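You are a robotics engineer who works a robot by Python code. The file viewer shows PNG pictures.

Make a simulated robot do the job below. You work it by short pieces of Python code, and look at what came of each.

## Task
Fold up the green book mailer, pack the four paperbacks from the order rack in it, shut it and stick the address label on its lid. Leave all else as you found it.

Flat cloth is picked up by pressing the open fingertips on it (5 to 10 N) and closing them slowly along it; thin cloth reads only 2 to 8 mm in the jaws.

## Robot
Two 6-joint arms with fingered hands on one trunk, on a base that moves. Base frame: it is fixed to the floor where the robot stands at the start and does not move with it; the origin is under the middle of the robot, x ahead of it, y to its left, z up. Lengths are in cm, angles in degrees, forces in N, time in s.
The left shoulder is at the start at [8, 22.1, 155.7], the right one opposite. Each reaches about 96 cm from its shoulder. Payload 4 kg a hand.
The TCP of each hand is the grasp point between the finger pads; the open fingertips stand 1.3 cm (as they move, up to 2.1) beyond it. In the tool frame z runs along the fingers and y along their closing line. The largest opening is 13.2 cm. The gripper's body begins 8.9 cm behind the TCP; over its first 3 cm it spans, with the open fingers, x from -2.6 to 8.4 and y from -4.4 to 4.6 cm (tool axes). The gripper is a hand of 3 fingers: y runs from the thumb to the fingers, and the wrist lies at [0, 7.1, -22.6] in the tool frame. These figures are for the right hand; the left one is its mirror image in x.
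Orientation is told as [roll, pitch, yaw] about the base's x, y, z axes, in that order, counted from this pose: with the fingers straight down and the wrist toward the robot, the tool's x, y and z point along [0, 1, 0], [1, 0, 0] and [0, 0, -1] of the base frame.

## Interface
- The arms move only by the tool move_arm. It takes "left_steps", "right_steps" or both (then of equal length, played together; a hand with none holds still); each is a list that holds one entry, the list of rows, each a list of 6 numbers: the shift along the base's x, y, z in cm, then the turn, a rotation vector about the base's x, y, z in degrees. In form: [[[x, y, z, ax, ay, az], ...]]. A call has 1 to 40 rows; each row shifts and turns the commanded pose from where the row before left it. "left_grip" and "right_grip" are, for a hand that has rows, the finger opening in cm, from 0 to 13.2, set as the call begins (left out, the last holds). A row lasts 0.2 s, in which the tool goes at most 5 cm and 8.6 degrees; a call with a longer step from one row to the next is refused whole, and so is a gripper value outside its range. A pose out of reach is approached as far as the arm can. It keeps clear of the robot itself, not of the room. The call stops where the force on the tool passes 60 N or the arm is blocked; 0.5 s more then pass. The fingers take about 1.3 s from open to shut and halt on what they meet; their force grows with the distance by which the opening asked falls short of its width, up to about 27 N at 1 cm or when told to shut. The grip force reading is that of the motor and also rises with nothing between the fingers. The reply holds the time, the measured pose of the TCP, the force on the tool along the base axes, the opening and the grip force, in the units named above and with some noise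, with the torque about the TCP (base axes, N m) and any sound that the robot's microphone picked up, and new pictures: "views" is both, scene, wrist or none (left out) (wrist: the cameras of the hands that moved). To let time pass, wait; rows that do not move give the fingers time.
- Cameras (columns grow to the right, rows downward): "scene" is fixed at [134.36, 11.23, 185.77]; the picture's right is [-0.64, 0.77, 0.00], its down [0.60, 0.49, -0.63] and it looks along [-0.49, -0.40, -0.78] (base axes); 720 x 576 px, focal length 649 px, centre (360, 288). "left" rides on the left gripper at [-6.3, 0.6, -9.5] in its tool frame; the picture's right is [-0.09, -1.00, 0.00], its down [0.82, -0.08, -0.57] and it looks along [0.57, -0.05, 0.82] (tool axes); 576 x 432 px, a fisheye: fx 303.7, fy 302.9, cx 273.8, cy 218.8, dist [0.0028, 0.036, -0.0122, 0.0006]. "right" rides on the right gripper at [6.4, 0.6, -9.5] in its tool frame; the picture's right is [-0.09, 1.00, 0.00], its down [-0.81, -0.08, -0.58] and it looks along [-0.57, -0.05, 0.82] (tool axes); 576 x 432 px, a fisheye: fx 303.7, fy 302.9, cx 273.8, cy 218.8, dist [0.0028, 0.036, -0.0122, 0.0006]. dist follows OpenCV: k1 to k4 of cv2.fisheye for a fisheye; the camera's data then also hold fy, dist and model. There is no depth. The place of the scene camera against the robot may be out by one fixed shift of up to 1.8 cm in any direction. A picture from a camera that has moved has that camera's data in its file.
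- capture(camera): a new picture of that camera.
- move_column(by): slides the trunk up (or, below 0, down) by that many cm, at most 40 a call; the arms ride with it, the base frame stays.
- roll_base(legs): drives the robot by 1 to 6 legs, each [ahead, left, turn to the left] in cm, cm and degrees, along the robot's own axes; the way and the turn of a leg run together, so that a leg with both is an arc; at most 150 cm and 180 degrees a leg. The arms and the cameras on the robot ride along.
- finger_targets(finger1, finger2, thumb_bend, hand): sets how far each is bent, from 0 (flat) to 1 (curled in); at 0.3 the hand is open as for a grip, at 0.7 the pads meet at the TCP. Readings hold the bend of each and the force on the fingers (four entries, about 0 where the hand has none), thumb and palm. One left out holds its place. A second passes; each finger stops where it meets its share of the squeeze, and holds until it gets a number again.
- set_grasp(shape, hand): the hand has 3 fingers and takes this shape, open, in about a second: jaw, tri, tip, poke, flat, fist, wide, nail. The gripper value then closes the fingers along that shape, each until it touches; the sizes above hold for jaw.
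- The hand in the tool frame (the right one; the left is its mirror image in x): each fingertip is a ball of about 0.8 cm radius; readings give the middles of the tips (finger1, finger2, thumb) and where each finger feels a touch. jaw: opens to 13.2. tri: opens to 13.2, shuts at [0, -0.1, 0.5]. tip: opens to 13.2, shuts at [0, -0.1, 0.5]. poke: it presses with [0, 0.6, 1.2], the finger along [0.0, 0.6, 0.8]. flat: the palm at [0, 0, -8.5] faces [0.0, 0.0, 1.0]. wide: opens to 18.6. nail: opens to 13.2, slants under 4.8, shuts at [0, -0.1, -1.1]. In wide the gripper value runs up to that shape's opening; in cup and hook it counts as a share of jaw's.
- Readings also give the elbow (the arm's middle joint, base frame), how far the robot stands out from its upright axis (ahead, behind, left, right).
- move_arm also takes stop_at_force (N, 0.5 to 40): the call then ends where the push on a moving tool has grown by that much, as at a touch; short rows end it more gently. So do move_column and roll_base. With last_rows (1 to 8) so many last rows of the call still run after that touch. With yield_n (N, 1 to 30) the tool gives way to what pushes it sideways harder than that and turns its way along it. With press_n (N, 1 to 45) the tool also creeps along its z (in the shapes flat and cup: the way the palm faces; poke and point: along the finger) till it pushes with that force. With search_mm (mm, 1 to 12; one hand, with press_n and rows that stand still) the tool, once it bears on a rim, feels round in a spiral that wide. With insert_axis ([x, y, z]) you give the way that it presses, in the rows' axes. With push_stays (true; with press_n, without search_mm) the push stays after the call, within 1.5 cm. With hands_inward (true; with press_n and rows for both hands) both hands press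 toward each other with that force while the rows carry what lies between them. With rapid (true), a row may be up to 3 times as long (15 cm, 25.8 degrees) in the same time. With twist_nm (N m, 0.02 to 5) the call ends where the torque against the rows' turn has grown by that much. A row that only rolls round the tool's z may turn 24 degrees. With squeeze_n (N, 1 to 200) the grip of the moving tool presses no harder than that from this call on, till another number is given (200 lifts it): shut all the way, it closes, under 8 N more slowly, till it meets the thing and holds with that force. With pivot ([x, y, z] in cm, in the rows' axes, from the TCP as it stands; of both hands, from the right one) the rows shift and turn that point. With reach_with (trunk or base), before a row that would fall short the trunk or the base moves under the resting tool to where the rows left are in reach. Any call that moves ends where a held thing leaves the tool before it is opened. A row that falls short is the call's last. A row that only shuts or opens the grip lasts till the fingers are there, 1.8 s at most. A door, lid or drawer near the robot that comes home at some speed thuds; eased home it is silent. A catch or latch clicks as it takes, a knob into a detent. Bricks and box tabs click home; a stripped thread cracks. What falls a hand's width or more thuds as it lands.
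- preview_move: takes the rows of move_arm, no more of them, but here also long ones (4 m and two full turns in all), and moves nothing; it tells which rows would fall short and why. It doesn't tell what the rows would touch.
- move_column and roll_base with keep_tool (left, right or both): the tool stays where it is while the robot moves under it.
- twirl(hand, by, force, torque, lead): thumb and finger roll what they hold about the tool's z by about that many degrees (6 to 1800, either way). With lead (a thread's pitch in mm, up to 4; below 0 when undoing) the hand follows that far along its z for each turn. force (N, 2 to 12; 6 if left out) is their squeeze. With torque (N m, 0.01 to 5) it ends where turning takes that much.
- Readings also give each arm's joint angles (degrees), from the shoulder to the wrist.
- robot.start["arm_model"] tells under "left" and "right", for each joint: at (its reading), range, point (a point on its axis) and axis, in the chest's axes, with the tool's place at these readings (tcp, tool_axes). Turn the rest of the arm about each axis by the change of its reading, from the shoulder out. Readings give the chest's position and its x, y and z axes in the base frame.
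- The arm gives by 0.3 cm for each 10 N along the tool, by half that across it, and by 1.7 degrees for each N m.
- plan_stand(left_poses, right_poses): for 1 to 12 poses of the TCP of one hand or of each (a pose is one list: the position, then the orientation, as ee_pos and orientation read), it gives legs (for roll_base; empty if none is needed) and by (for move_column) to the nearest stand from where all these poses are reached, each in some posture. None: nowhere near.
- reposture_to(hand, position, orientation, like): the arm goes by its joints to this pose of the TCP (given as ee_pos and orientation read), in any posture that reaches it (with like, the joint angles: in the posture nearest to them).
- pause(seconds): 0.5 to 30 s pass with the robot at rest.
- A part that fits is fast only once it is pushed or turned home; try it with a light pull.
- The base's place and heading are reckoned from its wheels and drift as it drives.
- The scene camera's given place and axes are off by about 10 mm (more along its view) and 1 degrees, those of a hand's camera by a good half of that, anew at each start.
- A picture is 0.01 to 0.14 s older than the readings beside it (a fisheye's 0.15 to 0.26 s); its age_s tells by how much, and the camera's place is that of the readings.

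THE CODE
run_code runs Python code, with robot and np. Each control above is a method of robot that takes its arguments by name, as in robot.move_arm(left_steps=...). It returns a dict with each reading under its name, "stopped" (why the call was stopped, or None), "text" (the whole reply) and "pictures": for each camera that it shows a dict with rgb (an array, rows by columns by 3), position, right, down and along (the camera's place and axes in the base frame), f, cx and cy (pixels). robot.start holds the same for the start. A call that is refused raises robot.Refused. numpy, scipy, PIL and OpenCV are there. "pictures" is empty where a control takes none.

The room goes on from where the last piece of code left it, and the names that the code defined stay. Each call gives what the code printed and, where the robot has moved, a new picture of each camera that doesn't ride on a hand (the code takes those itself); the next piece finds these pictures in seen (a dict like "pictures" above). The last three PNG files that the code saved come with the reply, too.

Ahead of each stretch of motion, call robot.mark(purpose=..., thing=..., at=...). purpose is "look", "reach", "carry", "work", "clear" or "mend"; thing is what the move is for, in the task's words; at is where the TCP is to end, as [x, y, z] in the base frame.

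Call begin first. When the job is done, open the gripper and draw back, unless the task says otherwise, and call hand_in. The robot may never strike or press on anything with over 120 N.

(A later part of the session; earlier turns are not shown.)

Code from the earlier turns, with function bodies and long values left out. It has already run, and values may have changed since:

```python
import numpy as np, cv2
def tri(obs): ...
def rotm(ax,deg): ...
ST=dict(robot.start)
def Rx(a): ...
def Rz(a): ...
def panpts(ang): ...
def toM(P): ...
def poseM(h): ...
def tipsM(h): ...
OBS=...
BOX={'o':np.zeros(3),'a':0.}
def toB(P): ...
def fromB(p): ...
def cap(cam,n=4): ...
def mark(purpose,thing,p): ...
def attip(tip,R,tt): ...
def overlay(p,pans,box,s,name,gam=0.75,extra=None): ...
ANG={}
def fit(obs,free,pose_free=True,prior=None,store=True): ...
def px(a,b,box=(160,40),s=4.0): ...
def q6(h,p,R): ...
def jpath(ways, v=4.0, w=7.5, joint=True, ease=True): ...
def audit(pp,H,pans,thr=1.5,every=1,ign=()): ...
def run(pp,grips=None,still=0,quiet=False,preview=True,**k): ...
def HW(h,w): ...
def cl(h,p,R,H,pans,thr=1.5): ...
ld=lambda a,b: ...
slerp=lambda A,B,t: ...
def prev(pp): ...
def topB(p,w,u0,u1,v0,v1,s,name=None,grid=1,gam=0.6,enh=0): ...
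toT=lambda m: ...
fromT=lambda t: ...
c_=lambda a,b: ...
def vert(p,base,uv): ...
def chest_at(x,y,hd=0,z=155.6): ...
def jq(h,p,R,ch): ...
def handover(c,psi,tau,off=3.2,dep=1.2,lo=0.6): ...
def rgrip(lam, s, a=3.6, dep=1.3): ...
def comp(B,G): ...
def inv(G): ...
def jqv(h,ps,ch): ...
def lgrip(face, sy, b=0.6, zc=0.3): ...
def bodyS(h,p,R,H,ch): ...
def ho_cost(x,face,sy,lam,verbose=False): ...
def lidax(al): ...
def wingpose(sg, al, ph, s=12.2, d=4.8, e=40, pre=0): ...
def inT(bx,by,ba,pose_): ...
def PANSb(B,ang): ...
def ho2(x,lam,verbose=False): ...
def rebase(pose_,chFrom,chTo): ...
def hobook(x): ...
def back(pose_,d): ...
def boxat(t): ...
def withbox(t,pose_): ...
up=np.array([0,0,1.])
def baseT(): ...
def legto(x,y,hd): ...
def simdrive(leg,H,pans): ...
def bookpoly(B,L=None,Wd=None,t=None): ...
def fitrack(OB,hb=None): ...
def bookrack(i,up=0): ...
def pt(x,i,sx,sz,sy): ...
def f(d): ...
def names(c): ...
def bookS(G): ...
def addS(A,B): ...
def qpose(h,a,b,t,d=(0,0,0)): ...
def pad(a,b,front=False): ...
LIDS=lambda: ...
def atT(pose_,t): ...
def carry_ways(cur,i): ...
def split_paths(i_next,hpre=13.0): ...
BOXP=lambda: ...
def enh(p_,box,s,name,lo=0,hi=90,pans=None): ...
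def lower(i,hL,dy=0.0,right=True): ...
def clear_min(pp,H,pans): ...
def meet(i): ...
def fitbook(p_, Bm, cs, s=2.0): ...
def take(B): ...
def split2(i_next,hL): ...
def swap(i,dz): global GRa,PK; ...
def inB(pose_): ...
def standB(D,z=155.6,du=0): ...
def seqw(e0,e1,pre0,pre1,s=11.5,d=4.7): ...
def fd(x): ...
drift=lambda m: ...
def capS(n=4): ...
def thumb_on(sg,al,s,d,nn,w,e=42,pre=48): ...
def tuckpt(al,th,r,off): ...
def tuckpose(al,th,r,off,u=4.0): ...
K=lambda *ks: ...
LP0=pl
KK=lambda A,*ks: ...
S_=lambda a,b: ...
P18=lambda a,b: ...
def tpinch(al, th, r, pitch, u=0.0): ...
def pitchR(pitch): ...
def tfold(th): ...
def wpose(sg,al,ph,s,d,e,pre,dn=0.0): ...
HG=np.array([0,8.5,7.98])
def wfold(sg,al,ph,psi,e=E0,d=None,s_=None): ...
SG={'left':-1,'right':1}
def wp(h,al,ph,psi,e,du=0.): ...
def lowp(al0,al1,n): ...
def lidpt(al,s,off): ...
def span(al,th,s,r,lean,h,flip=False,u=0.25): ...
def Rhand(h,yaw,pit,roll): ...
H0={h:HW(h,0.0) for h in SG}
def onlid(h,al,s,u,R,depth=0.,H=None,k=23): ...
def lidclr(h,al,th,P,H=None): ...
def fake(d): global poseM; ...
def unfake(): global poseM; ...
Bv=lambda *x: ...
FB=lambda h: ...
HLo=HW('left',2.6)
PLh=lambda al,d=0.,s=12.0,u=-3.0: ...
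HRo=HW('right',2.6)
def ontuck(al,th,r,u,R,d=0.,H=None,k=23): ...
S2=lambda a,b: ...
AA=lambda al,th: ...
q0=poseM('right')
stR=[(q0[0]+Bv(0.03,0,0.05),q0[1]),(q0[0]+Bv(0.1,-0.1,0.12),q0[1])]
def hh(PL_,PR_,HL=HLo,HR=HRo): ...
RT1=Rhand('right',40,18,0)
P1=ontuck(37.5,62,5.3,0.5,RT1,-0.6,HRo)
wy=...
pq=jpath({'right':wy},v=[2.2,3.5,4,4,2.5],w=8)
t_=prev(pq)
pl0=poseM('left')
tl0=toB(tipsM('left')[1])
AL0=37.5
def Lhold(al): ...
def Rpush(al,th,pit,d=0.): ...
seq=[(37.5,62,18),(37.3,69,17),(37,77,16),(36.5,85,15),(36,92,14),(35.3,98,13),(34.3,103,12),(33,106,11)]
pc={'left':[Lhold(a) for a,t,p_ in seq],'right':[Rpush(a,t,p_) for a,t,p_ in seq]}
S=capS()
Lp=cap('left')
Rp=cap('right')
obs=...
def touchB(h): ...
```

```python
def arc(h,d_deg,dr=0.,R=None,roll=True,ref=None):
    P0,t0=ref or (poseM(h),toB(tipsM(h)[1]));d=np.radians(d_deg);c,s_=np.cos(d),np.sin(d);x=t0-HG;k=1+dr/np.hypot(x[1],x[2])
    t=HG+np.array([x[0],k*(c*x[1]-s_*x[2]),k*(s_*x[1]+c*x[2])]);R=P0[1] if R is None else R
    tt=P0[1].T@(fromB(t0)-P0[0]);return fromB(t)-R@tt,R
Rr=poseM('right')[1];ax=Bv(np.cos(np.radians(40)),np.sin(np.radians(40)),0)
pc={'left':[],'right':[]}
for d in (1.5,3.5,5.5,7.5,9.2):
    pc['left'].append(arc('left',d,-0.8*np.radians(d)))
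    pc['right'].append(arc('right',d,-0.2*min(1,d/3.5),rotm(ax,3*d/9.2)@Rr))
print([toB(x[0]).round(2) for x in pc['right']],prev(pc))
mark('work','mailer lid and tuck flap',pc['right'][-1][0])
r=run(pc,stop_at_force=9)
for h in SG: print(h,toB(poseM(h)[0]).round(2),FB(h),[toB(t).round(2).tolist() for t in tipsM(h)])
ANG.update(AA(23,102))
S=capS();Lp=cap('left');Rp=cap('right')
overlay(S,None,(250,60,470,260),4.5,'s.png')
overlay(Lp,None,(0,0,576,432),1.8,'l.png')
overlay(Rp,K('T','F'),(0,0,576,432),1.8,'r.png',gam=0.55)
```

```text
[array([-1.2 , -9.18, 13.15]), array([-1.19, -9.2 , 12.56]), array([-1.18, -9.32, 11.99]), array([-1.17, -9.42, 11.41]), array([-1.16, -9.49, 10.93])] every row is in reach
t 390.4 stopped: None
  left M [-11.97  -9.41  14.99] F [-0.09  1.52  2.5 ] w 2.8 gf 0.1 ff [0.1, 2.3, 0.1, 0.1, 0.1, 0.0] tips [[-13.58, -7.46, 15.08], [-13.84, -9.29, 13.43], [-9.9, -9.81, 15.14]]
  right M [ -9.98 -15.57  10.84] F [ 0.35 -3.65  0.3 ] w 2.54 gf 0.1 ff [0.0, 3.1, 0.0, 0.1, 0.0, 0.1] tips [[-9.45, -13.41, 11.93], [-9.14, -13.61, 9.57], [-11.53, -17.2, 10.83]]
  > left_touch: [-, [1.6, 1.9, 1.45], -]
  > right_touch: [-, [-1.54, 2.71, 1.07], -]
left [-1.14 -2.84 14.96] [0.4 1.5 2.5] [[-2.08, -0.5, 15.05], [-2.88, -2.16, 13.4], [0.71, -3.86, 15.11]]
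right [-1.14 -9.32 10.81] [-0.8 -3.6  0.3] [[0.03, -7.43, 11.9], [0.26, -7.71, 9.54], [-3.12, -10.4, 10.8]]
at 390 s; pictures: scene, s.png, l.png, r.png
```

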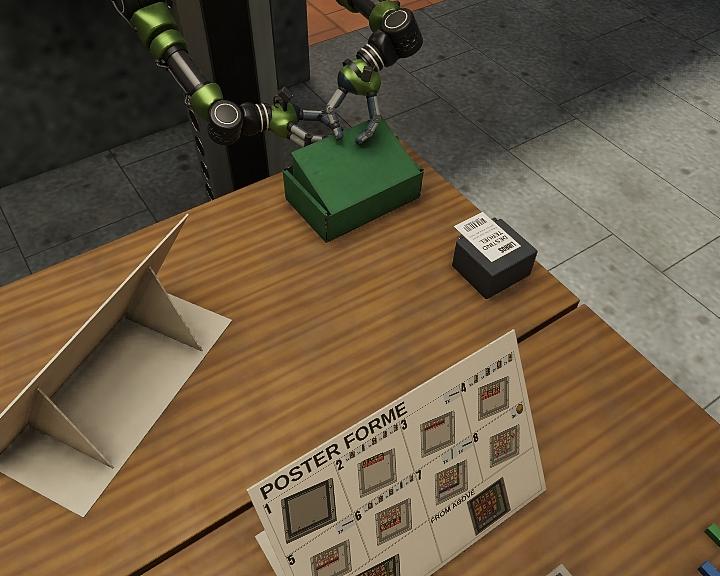

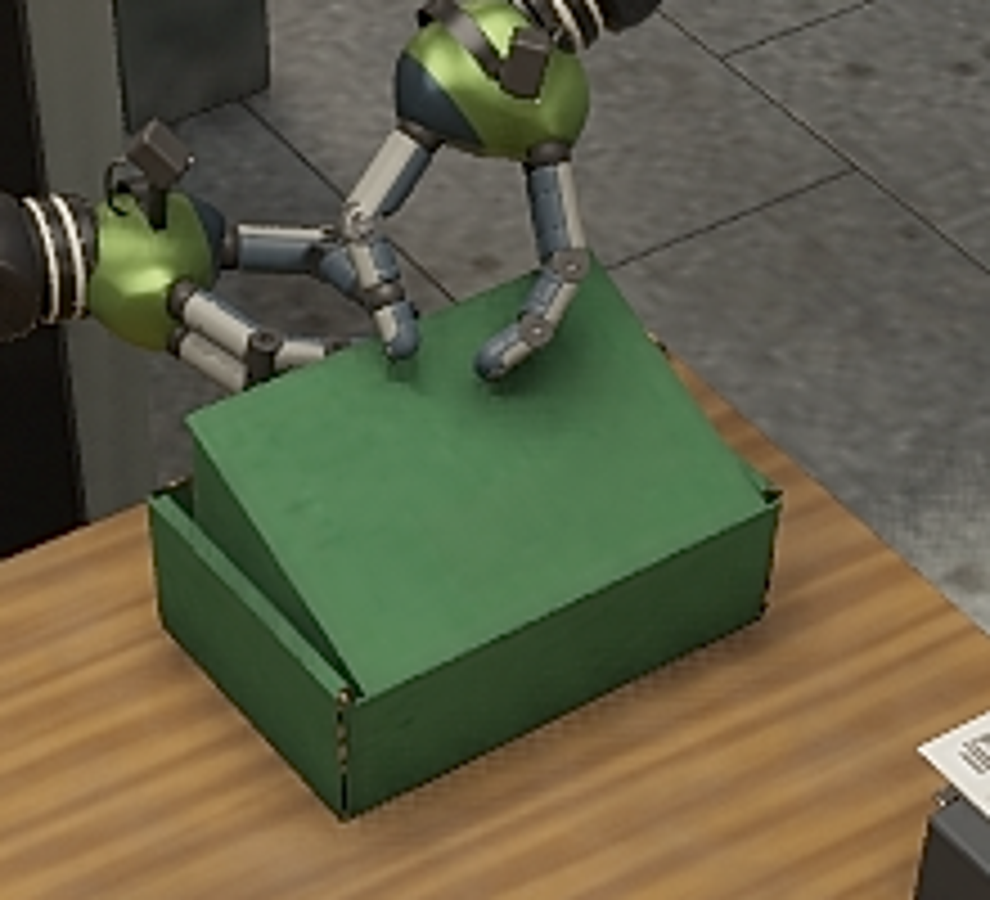

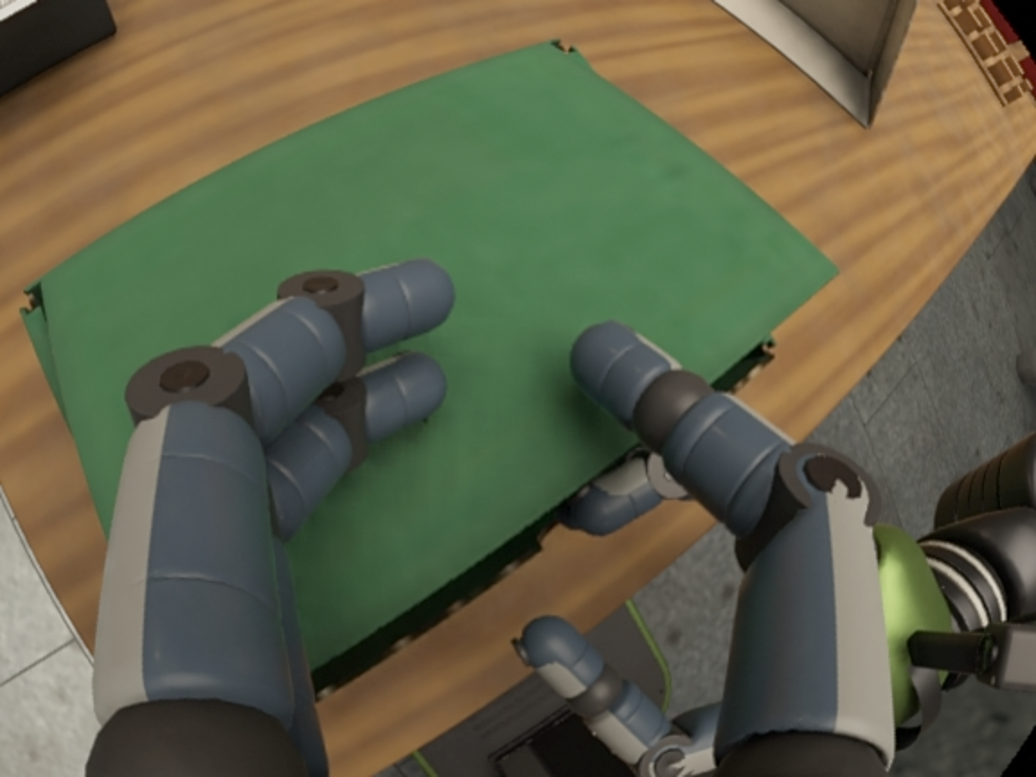

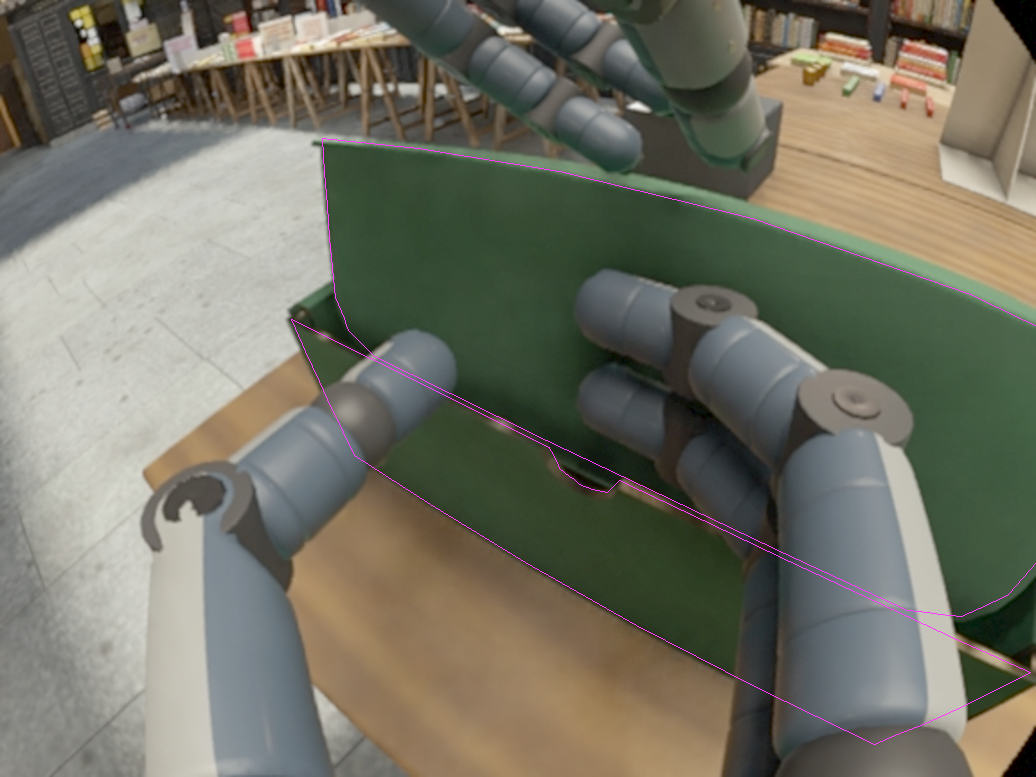

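```python
pr=poseM('right');a1=arc('right',1.0,0.15);a2=arc('right',1.2,1.0)
fake({'right':a2});wr=jpath({'right':[(a2[0]+Bv(2.0,-2.2,0.6),pr[1]),(fromB((11,-11.5,14)),inB(((0,0,0),Rhand('right',42,16,0)))[1])]},v=[1.6,2.6],w=6)['right'];unfake()
wr=[a1,a2]+wr;n_=len(wr);print(n_)
ds=np.r_[1.0,2.0,np.linspace(4,20.5,n_-2)]
pc={'left':[arc('left',d,-0.8*np.radians(d)) for d in ds],'right':wr}
print([hh(a,b)[0] for a,b in zip(pc['left'],pc['right'])],prev(pc),toB(pc['left'][-1][0]))
mark('work','mailer lid',pc['left'][-1][0])
r=run(pc,stop_at_force=16)
for h in SG: print(h,toB(poseM(h)[0]).round(2),FB(h),[toB(t).round(2).tolist() for t in tipsM(h)],touchB(h))
ANG.update(AA(2.5,85))
S=capS();Lp=cap('left');Rp=cap('right')
overlay(S,None,(250,60,470,260),4.5,'s.png')
overlay(Lp,None,(0,0,576,432),1.8,'l.png')
overlay(Rp,None,(0,0,576,432),1.8,'r.png',gam=0.6)
```

```text
10
[3.3, 3.7, 3.9, 4.3, 3.6, 3.2, 4.0, 5.2, 7.1, 8.1] every row is in reach [-1.14 -3.78 10.85]
t 397.3 stopped: None
  left M [-11.56 -10.38  10.84] F [-0.35 -0.37  2.8 ] w 2.8 gf 0.0 ff [0.0, 2.1, 0.0, 0.0, 0.0, 0.0] tips [[-13.18, -8.43, 10.93], [-13.42, -10.27, 9.28], [-9.49, -10.78, 10.99]]
  right M [  2.26 -13.83  14.03] F [-0.56  0.1  -0.1 ] w 2.57 gf 0.0 ff [0.0, 0.1, 0.0, 0.0, 0.0, 0.0] tips [[2.52, -11.58, 15.01], [3.16, -11.92, 12.69], [0.83, -15.57, 13.96]]
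  > left_touch: [-, [1.62, 2.01, 1.32], -]
left [-1.05 -3.89 10.81] [-0.4 -0.2  2.8] [[-1.99, -1.55, 10.9], [-2.79, -3.22, 9.25], [0.8, -4.91, 10.96]] [[-2.47, -3.14, 8.4]]
right [ 11.03 -11.43  14.  ] [-0.5  0.3 -0.1] [[11.97, -9.37, 14.98], [12.48, -9.89, 12.66], [9.14, -12.65, 13.93]] [[12.64, -9.17, 12.22]]
at 397 s; pictures: scene, s.png, l.png, r.png
```

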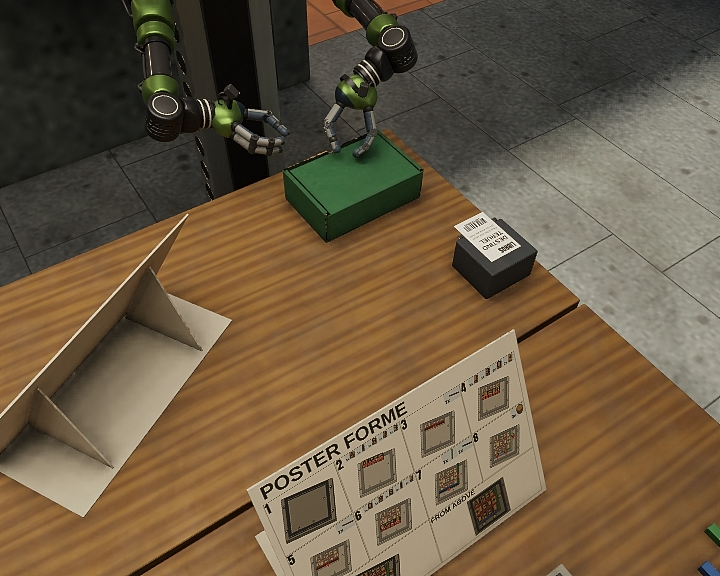

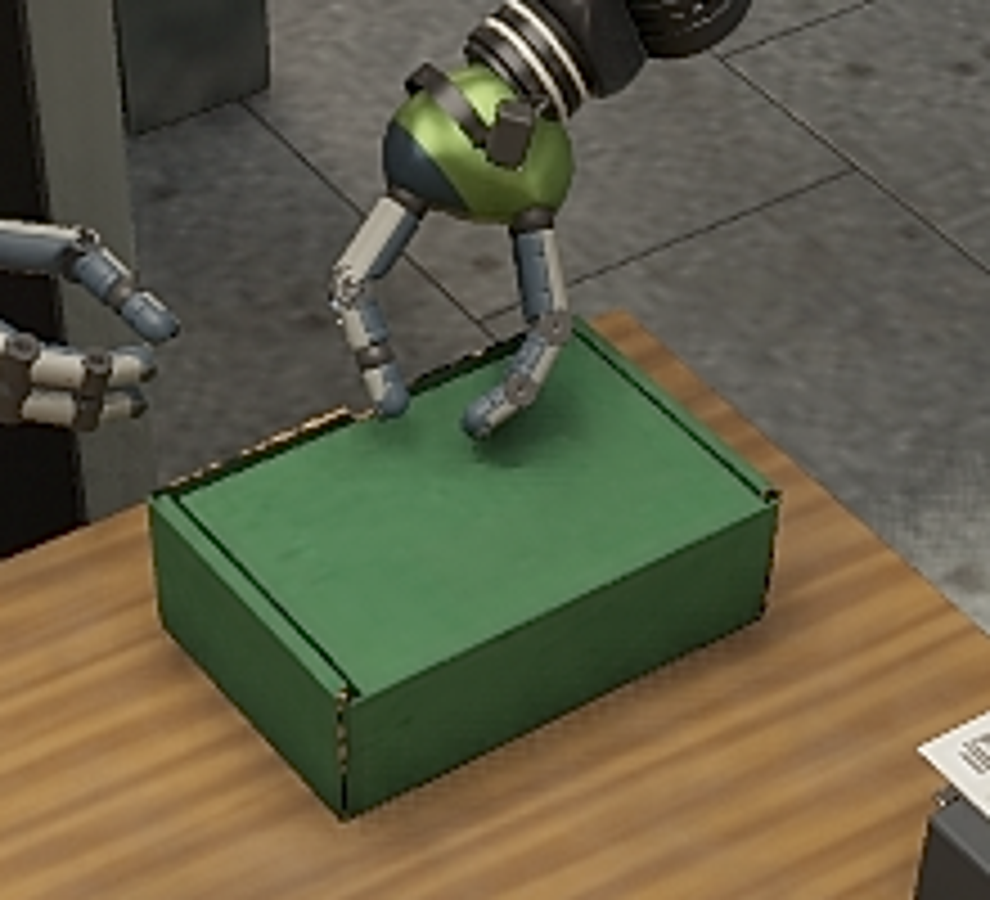

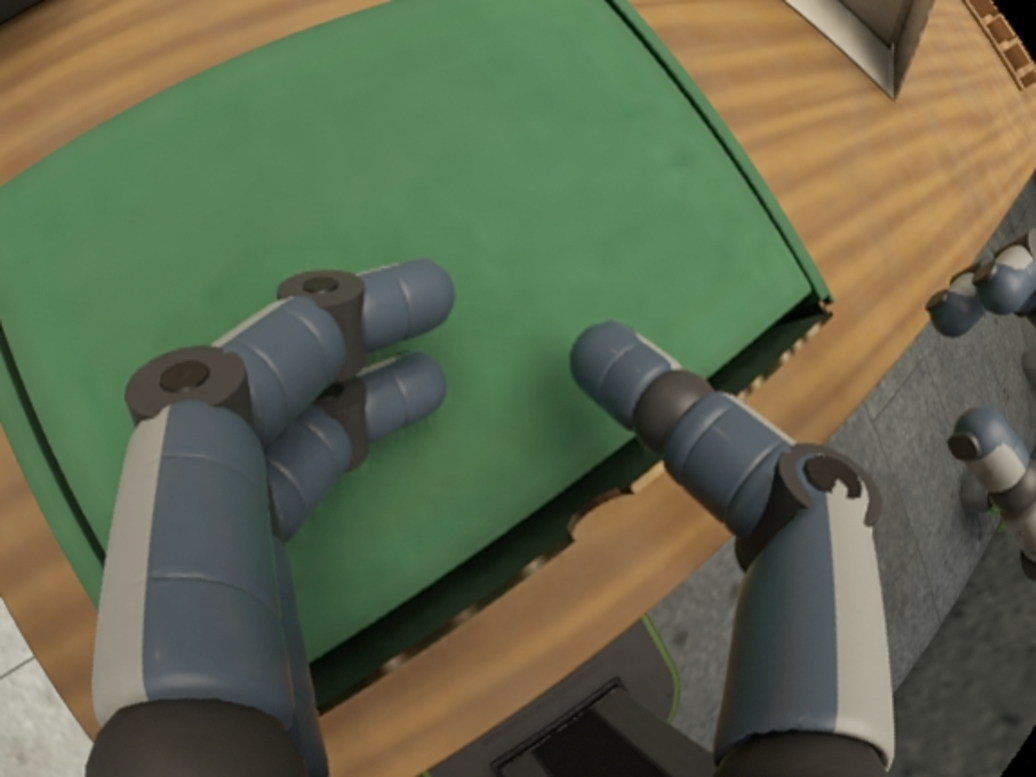

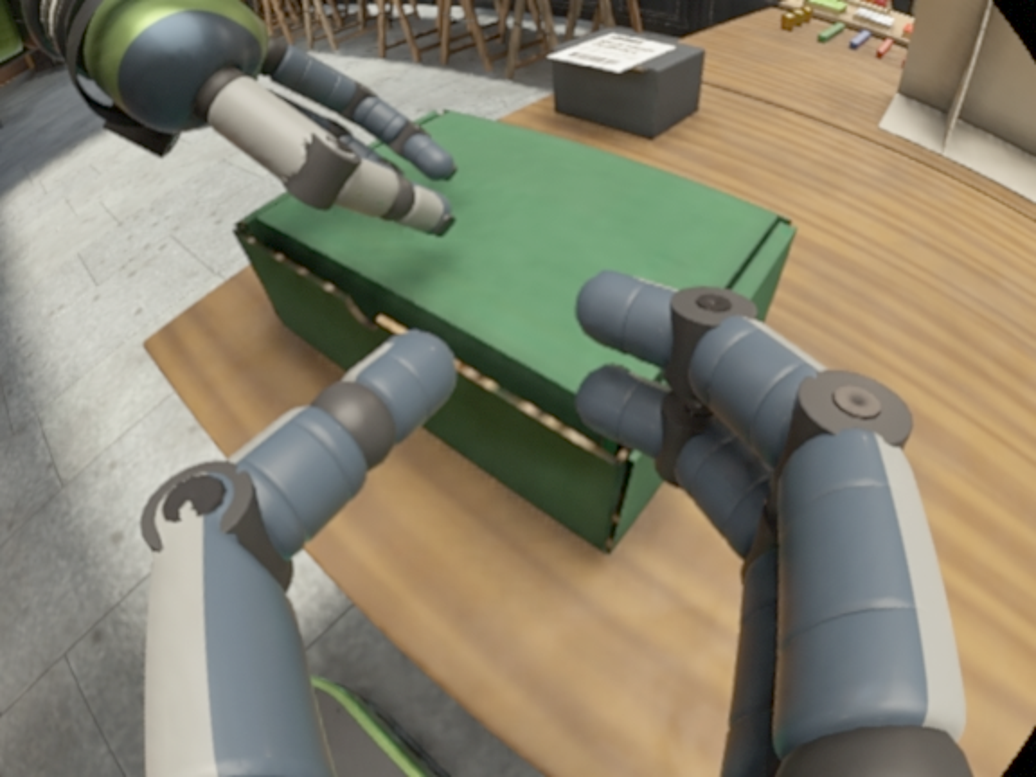

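```python
pl=poseM('left')
pc={'left':[(pl[0]-up*0.15*k,pl[1]) for k in range(1,8)]}
mark('work','mailer lid',pc['left'][-1][0])
r=run(pc,stop_at_force=8)
for h in ('left',): print(h,toB(poseM(h)[0]).round(2),FB(h),[toB(t).round(2).tolist() for t in tipsM(h)],touchB(h))
S=capS();Lp=cap('left');Rp=cap('right')
overlay(S,None,(250,60,470,260),4.5,'s.png')
overlay(Lp,None,(0,0,576,432),1.8,'l.png')
overlay(Rp,None,(0,0,576,432),1.8,'r.png',gam=0.6)
```

```text
t 399.6 stopped: stopped in row 7 (left hand): the force on the tool changed by as much as was asked; the commanded pose now lies on the row's line, as far along as the tool got
  left M [-11.51 -10.32  10.38] F [-0.86 -1.21  2.8 ] w 2.71 gf 0.1 ff [0.1, 3.2, 0.1, 0.0, 0.0, 0.0] tips [[-13.14, -8.39, 10.49], [-13.35, -10.34, 8.76], [-9.44, -10.71, 10.52]]
  right M [  2.11 -13.89  14.07] F [-0.62  0.54 -0.1 ] w 2.57 gf 0.2 ff [0.0, 0.1, 0.0, 0.0, 0.1, 0.1] tips [[2.37, -11.63, 15.05], [3.01, -11.97, 12.73], [0.69, -15.63, 14.0]]
  > left_touch: [-, [1.54, 1.8, 1.5], -]
  > stopped in row 7 (left hand): the force on the tool changed by as much as was asked; the commanded pose now lies on the row's line, as far along as the tool got
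left [-0.99 -3.85 10.35] [-1.2 -0.9  2.8] [[-1.94, -1.51, 10.46], [-2.75, -3.31, 8.73], [0.86, -4.86, 10.49]] [[-2.13, -3.07, 7.91]]
at 400 s; pictures: scene, s.png, l.png, r.png
```

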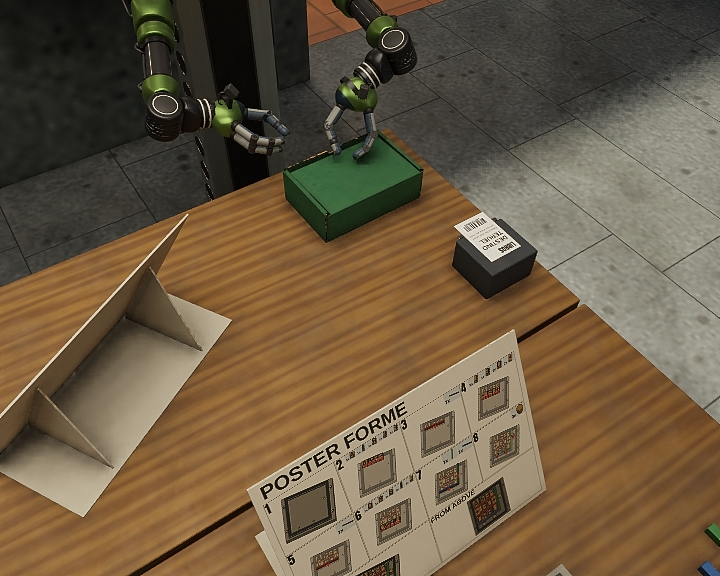

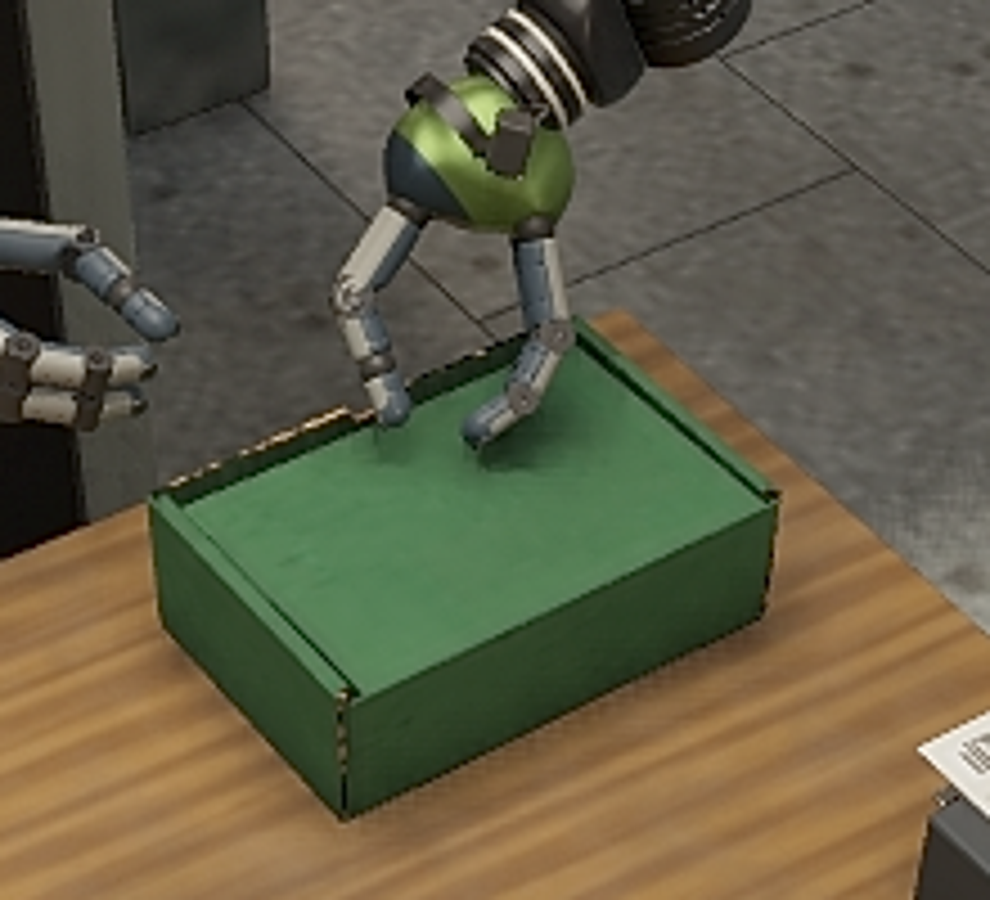

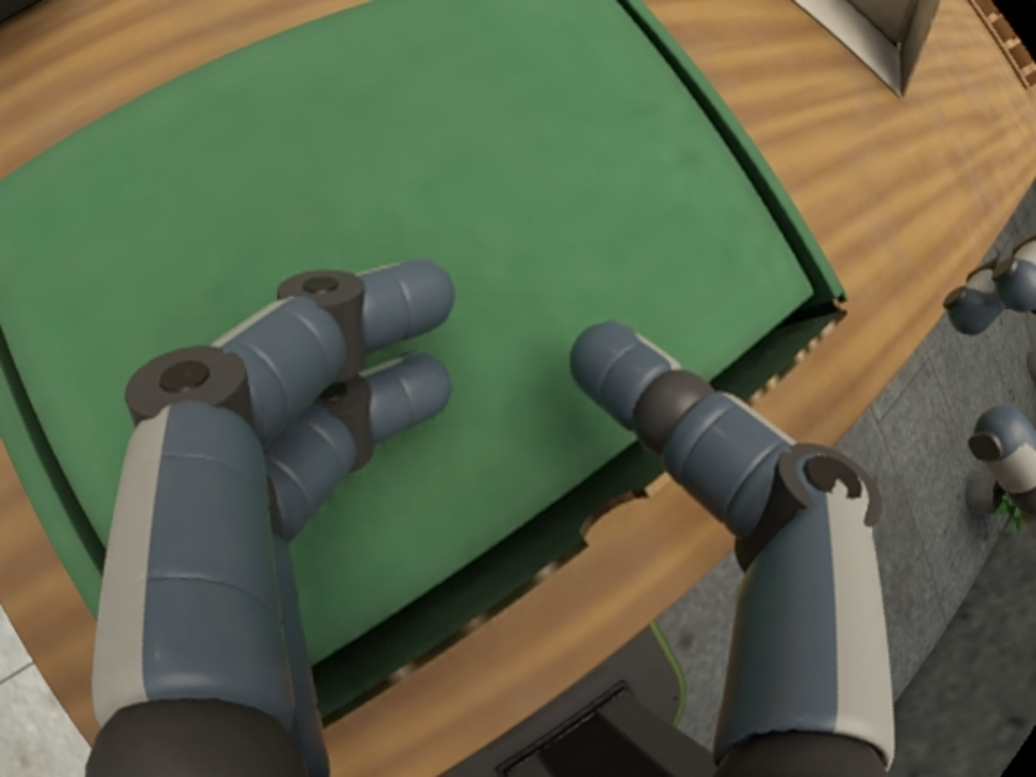

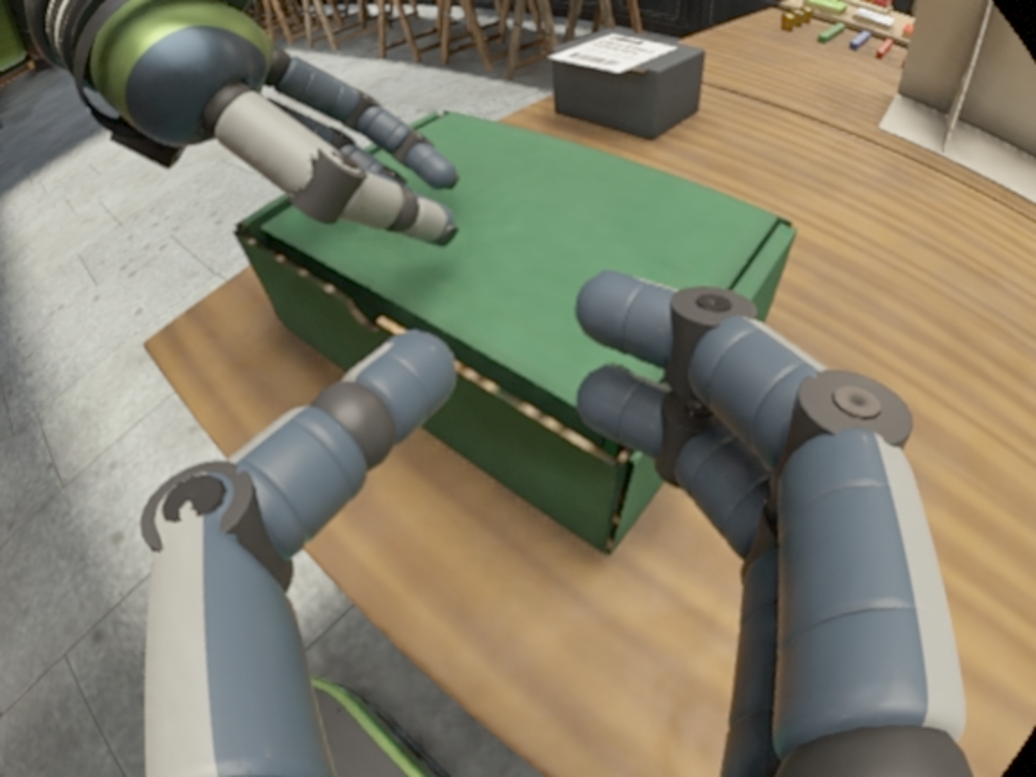

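```python
ANG.update(AA(-1,85))
print({k:np.array([toB(x) for x in OBS[k]]).round(2).tolist() for k in OBS if 'disp' in k or 'label' in k})
print(list(OBS))
S=capS(8);Rp=cap('right',8)
lb={k:OBS[k] for k in OBS if 'disp' in k or 'label' in k}
overlay(S,{'l':OBS['label']},(440,200,550,305),9,'s.png')
overlay(Rp,{'l':OBS['label']},(295,5,405,85),9,'r.png')
overlay(LP0,{'l':OBS['label']},(0,0,576,432),1.8,'l.png')
```

```text
{'disp': [[-4.73, 28.28, 7.47], [-4.73, 38.88, 7.47], [-16.33, 39.02, 7.47], [-16.3, 28.52, 7.47]], 'label': [[-6.75, 25.0, 7.47], [-14.42, 25.13, 7.47], [-14.16, 36.61, 7.47], [-6.51, 36.48, 7.47]]}
['card', 'disp', 'gusset', 'label']
at 400 s; pictures: s.png, r.png, l.png
```

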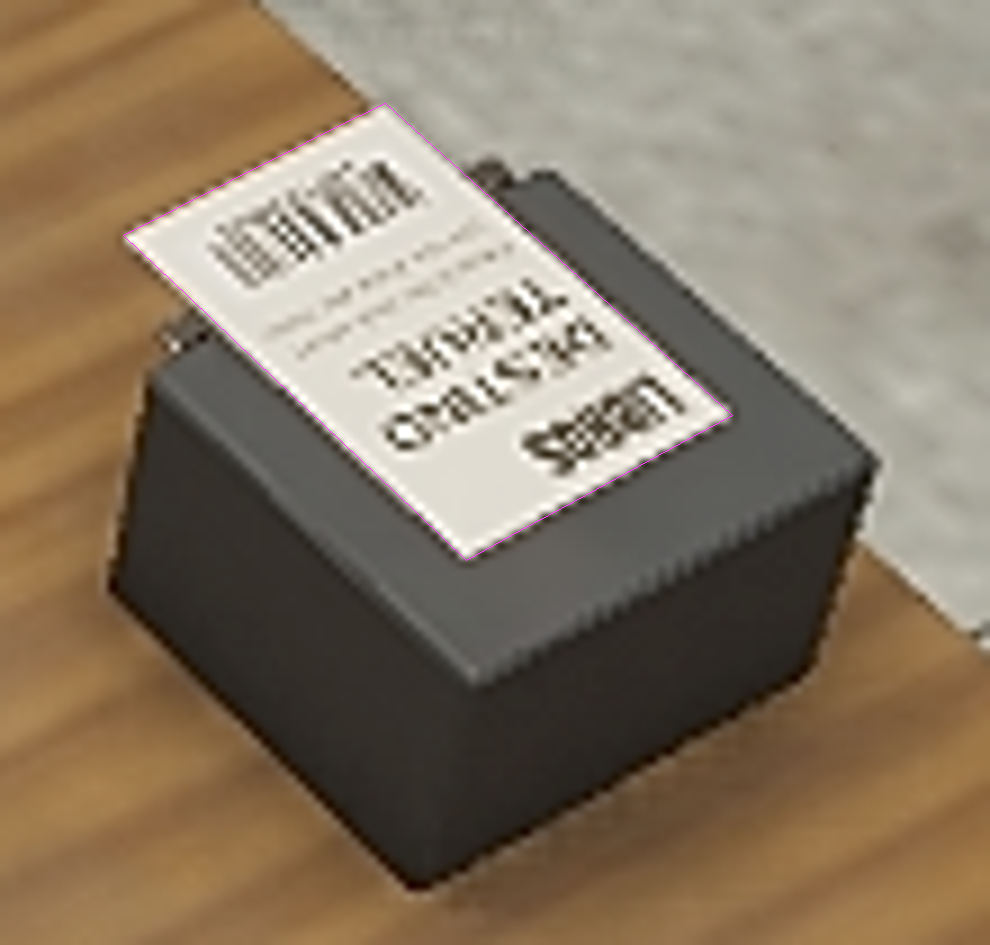

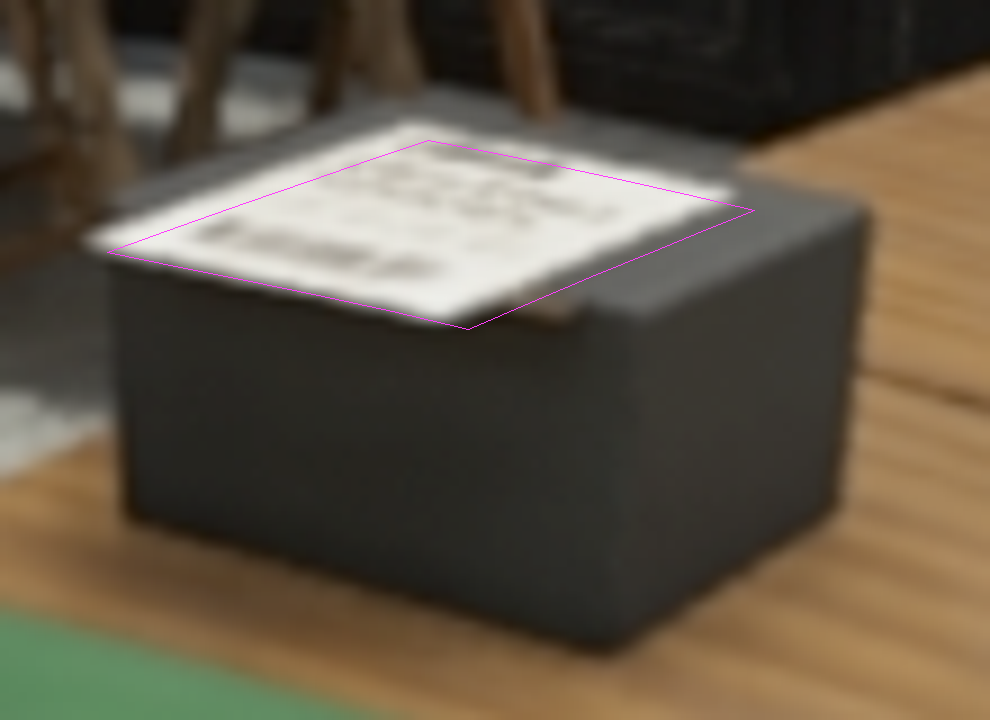

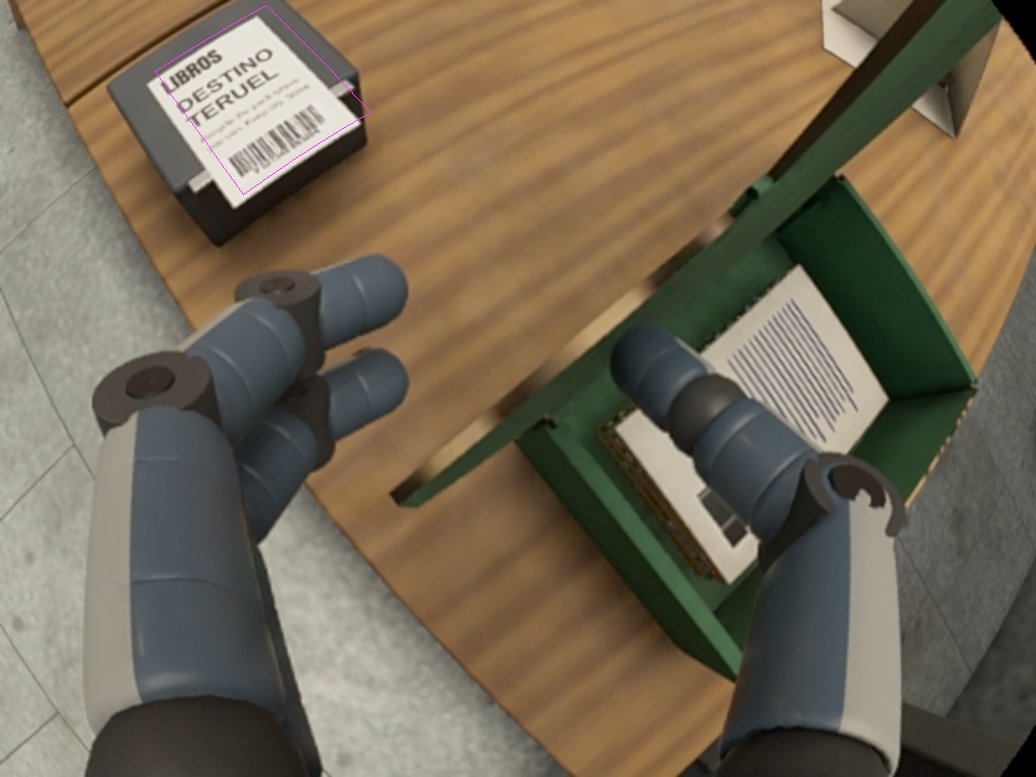

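```python
R9=lambda a,b:px(a,b,(295,5),9);S9=lambda a,b:px(a,b,(440,200),9)
cs=[(R9(437,324),S9(122,237),P18(361,121)),(R9(82,238),S9(386,102),P18(234,207)),(R9(412,120),S9(732,414),P18(148,85)),(R9(742,192),S9(466,561),P18(256,16))]
for a,b,c in cs:
    X,e=tri([(Rp,*a),(S,*b)]);X2,e2=tri([(Rp,*a),(LP0,*c)]);print(toB(toM(X)).round(2),np.round(e,2),toB(toM(X2)).round(2),np.round(e2,2))
LBc=np.array([-10.7,25.0,7.6])
def lgrip(pit,yaw,dv=1.3,c=None,hy=0):
    c=LBc if c is None else np.array(c,float);R=Rz(hy)@Rx(-pit)@Rhand('left',yaw,0,90);return inB(attip(c+Rz(hy)@Rx(-pit*0)@np.array([0,dv,0]),R,(0,0,0.45)))
print(Rx(-20)@np.array([0,1,0]))
print(q6('left',*poseM('left')).round(),ST['left_joint angles'])
for pit in (10,20,30):
  for yaw in (-15,0,15,30):
    P=lgrip(pit,yaw);a=cl('left',*P,HW('left',3.5),BOXP(),3.0);P2=lgrip(pit,yaw,c=(0.3,-5.2,8.1+11.5*np.sin(np.radians(pit))));b=cl('left',*P2,H0['left'],BOXP(),3.0)
    print(pit,yaw,a[0],a[1],{k:v for k,v in a[2].items() if k!='label'},'|',b[0],b[1],b[2])
```

```text
[-7.07 24.8   7.36] [0.24 0.24] [-7.41 24.94  7.41] [0.07 0.07]
[-14.69  25.     7.57] [0.25 0.25] [-15.04  24.91   7.63] [0.19 0.19]
[-14.32  36.56   7.71] [0.28 0.28] [-14.72  36.26   7.66] [0.4 0.4]
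[-6.63 36.49  7.66] [0.23 0.23] [-7.14 36.6   7.45] [0.38 0.38]
[ 0.    0.94 -0.34]
[ -5.  -5.  90.  65. -81.  39.] [-5.1, -5.4, 0.0, 90.3, 65.4, -81.8, 39.0]
10 -15 [-18.  38.  16. -51. -31.  73.] False {'B': 1.2, 'lid': 1.2, 'disp': 1.9, 'table': 2.9} | [-53.  -2.  79. -41. -70.  82.] True {'F': -0.7, 'lid': -0.7, 'T': -0.6}
10 0 [-12.  35.  21. -29. -19.  39.] True {'B': 1.1, 'PL': 1.3, 'lid': 1.1, 'wL': 1.2, 'disp': 2.1, 'table': 2.9} | [-48. -10.  88. -37. -56.  66.] True {'F': -0.9, 'lid': -0.6, 'T': -0.6}
10 15 [ -5.  33.  23.  22. -18. -25.] True {'B': 2.0, 'PL': 2.0, 'lid': 2.5, 'wL': 2.6, 'disp': 2.0, 'table': 2.9} | [-39. -15.  92. -23. -42.  40.] True {'F': -0.7, 'lid': -0.7, 'T': -0.6}
10 30 [  2.  38.  16.  53. -28. -69.] False {'disp': 1.8, 'table': 2.8} | [-26. -17.  93.   8. -35.  -4.] True {'F': -1.0, 'lid': -0.7, 'T': -0.6}
20 -15 [-17.  41.  16. -33. -39.  55.] False {'disp': 1.6} | [-51.  -2.  89. -30. -80.  69.] True {'F': 1.2, 'lid': 1.9, 'T': 1.9}
20 0 [-11.  33.  32. -12. -36.  21.] True {'disp': 1.8} | [-45.  -9.  97. -24. -68.  53.] True {'F': 1.3, 'lid': 1.9, 'T': 1.9}
20 15 [ -5.  32.  33.  14. -36. -15.] True {'disp': 1.6} | [-36. -15. 101. -10. -57.  29.] True {'F': 1.2, 'lid': 1.9, 'T': 1.9}
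20 30 [  2.  40.  16.  39. -37. -52.] False {'disp': 1.5} | [-24. -16. 101.  12. -53.  -4.] True {'F': 0.9, 'lid': 1.6, 'T': 1.6}
30 -15 [-16.  45.  16. -23. -49.  43.] False {'disp': 1.3} | [-47.   0.  95. -22. -91.  60.] True {}
30 0 [-10.  37.  31.  -6. -48.  16.] True {'disp': 1.5} | [-42.  -7. 103. -14. -82.  44.] True {}
30 15 [ -4.  36.  31.  12. -48. -12.] True {'disp': 1.3} | [-33. -12. 107.  -1. -73.  24.] True {}
30 30 [  2.  43.  16.  31. -48. -41.] False {'disp': 1.1} | [-21. -14. 106.  15. -70.  -2.] True {}
at 400 s; pictures: none, as the robot has not moved
```

```python
LBc=np.array([-10.95,24.9,7.5]);HL4=HW('left',3.6)
G=lgrip(16,8);G0=back(G,4.2);G0=(G0[0]-up*0.6,G0[1])
pl=poseM('left')
ways=[(pl[0]+Bv(-0.2,0.3,2.2),pl[1]),(fromB((-6,6,16.5)),slerp(pl[1],G[1],0.5)),(fromB((-10.5,16,13.0)),slerp(pl[1],G[1],0.93)),G0]
pd=jpath({'left':ways},v=[2.0,4.5,4.5,2.6],w=8.3)
audit(pd,{'left':HL4,'right':HRo},BOXP(),thr=2.2);print(prev(pd));print(prev({'left':pd['left']+[back(G,2),G]}),toB(G[0]),toB(G0[0]))
```

```text
left 16 rows ok True qmin [ -9.  -5.  53.   1. -83.   3.] qmax [ -5.  19.  99.  65. -38.  42.]
  0  L{'lid': 1.0}
  11  L{'B': 1.9, 'lid': 1.9, 'wL': 2.1}
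  12  L{'B': 1.5, 'PL': 1.9, 'lid': 1.5, 'wL': 1.8}
  13  L{'B': 1.3, 'PL': 1.1, 'lid': 1.4, 'wL': 1.4}
  14  L{'label': 3.7, 'B': -0.1, 'PL': 0.0, 'lid': 0.2, 'wL': 0.3}
  15  L{'label': 2.6, 'B': -0.3, 'PL': 0.1, 'lid': 0.1, 'wL': 0.3}
every row is in reach
every row is in reach [-11.01  25.77   7.62] [-11.6   21.77   8.17]
at 400 s; pictures: scene
```

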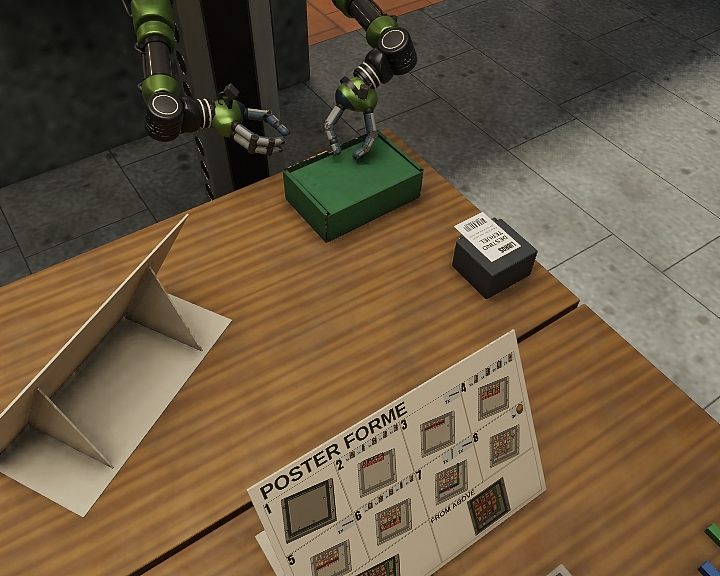

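```python
HL4=HW('left',4.0)
for pit,yaw in ((22,10),(22,14),(25,10)):
    G=lgrip(pit,yaw);G0=back(G,2.4)
    ways=[(pl[0]+Bv(-0.2,0.3,2.2),pl[1]),(fromB((-6,6,17.0)),slerp(pl[1],G[1],0.5)),(fromB((-10.5,17.5,13.2)),slerp(pl[1],G[1],0.95)),G0]
    pd=jpath({'left':ways},v=[2.0,4.5,4.5,2.6],w=8.3);print(pit,yaw)
    audit(pd,{'left':HL4,'right':HRo},BOXP(),thr=2.2);print(prev({'left':pd['left']+[G]}),toB(G[0]),toB(G0[0]),cl('left',*G,HL4,BOXP(),3)[:3])
```

```text
22 10
left 16 rows ok True qmin [ -8.  -5.  49.   5. -87.  -2.] qmax [ -5.  24.  99.  65. -45.  42.]
  0  L{'lid': 0.9}
  14  L{'label': 2.2, 'B': 2.2}
  15  L{'disp': 3.6, 'label': 1.8}
every row is in reach [-11.03  25.79   7.67] [-11.44  23.6    8.55] (array([ -6.,  32.,  35.,   6., -39.,  -3.]), True, {'disp': 1.7, 'label': 1.6})
22 14
left 16 rows ok True qmin [ -7.  -5.  48.  10. -87. -10.] qmax [ -4.  25.  98.  65. -45.  42.]
  0  L{'lid': 0.9}
  14  L{'label': 2.1}
  15  L{'disp': 3.5, 'label': 1.8}
every row is in reach [-11.06  25.8    7.66] [-11.64  23.64   8.54] (array([ -5.,  32.,  34.,  12., -39., -12.]), True, {'disp': 1.7, 'label': 1.6})
25 10
left 15 rows ok True qmin [ -8.  -5.  49.   5. -89.  -2.] qmax [ -5.  25.  98.  65. -49.  42.]
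  0  L{'lid': 0.9}
  13  L{'label': 2.3}
  14  L{'disp': 3.5, 'label': 1.8}
every row is in reach [-11.03  25.8    7.69] [-11.44  23.66   8.69] (array([ -6.,  33.,  35.,   6., -43.,  -3.]), True, {'disp': 1.6, 'label': 1.5})
at 400 s; pictures: scene
```

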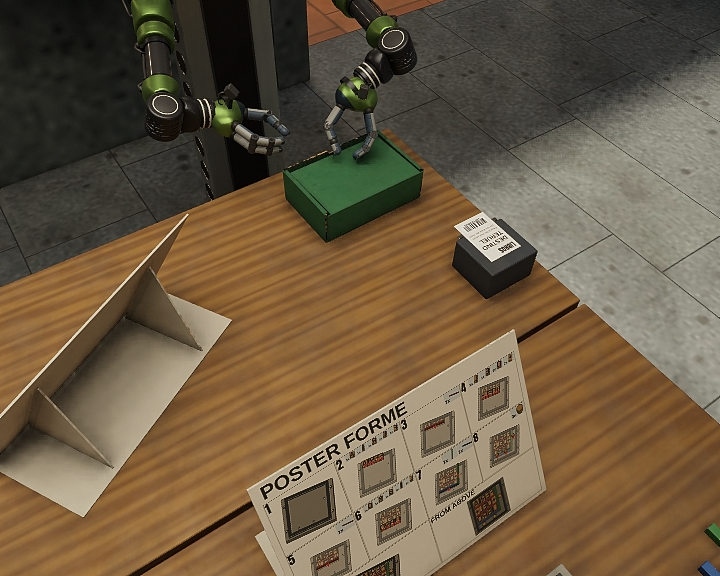

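```python
G=lgrip(22,10);G0=back(G,2.4)
ways=[(pl[0]+Bv(-0.2,0.3,2.2),pl[1]),(fromB((-6,6,17.0)),slerp(pl[1],G[1],0.5)),(fromB((-10.5,17.5,13.2)),slerp(pl[1],G[1],0.95)),G0]
pd=jpath({'left':ways},v=[2.0,4.5,4.5,2.6],w=8.3)
mark('reach','address label',G[0])
r=run({'left':pd['left'][:3]},{'left':4.0})
S=capS();Rp=cap('right')
overlay(S,None,(250,60,470,260),4.5,'s.png')
overlay(Rp,None,(0,0,576,432),1.8,'r.png',gam=0.6)
```

```text
t 400.7 stopped: None
  left M [-13.21  -8.47  13.96] F [ 0.15 -0.39  0.1 ] w 4.1 gf 0.0 ff [0.0, 0.0, 0.1, 0.0, 0.0, 0.0] tips [[-15.26, -6.26, 14.43], [-16.05, -7.77, 12.72], [-10.44, -9.39, 13.71]]
  right M [  2.1  -13.84  14.04] F [-0.2   0.47 -0.5 ] w 2.57 gf 0.0 ff [0.0, 0.0, 0.1, 0.0, 0.0, 0.0] tips [[2.36, -11.58, 15.02], [3.0, -11.92, 12.7], [0.68, -15.58, 13.97]]
at 401 s; pictures: scene, s.png, r.png
```

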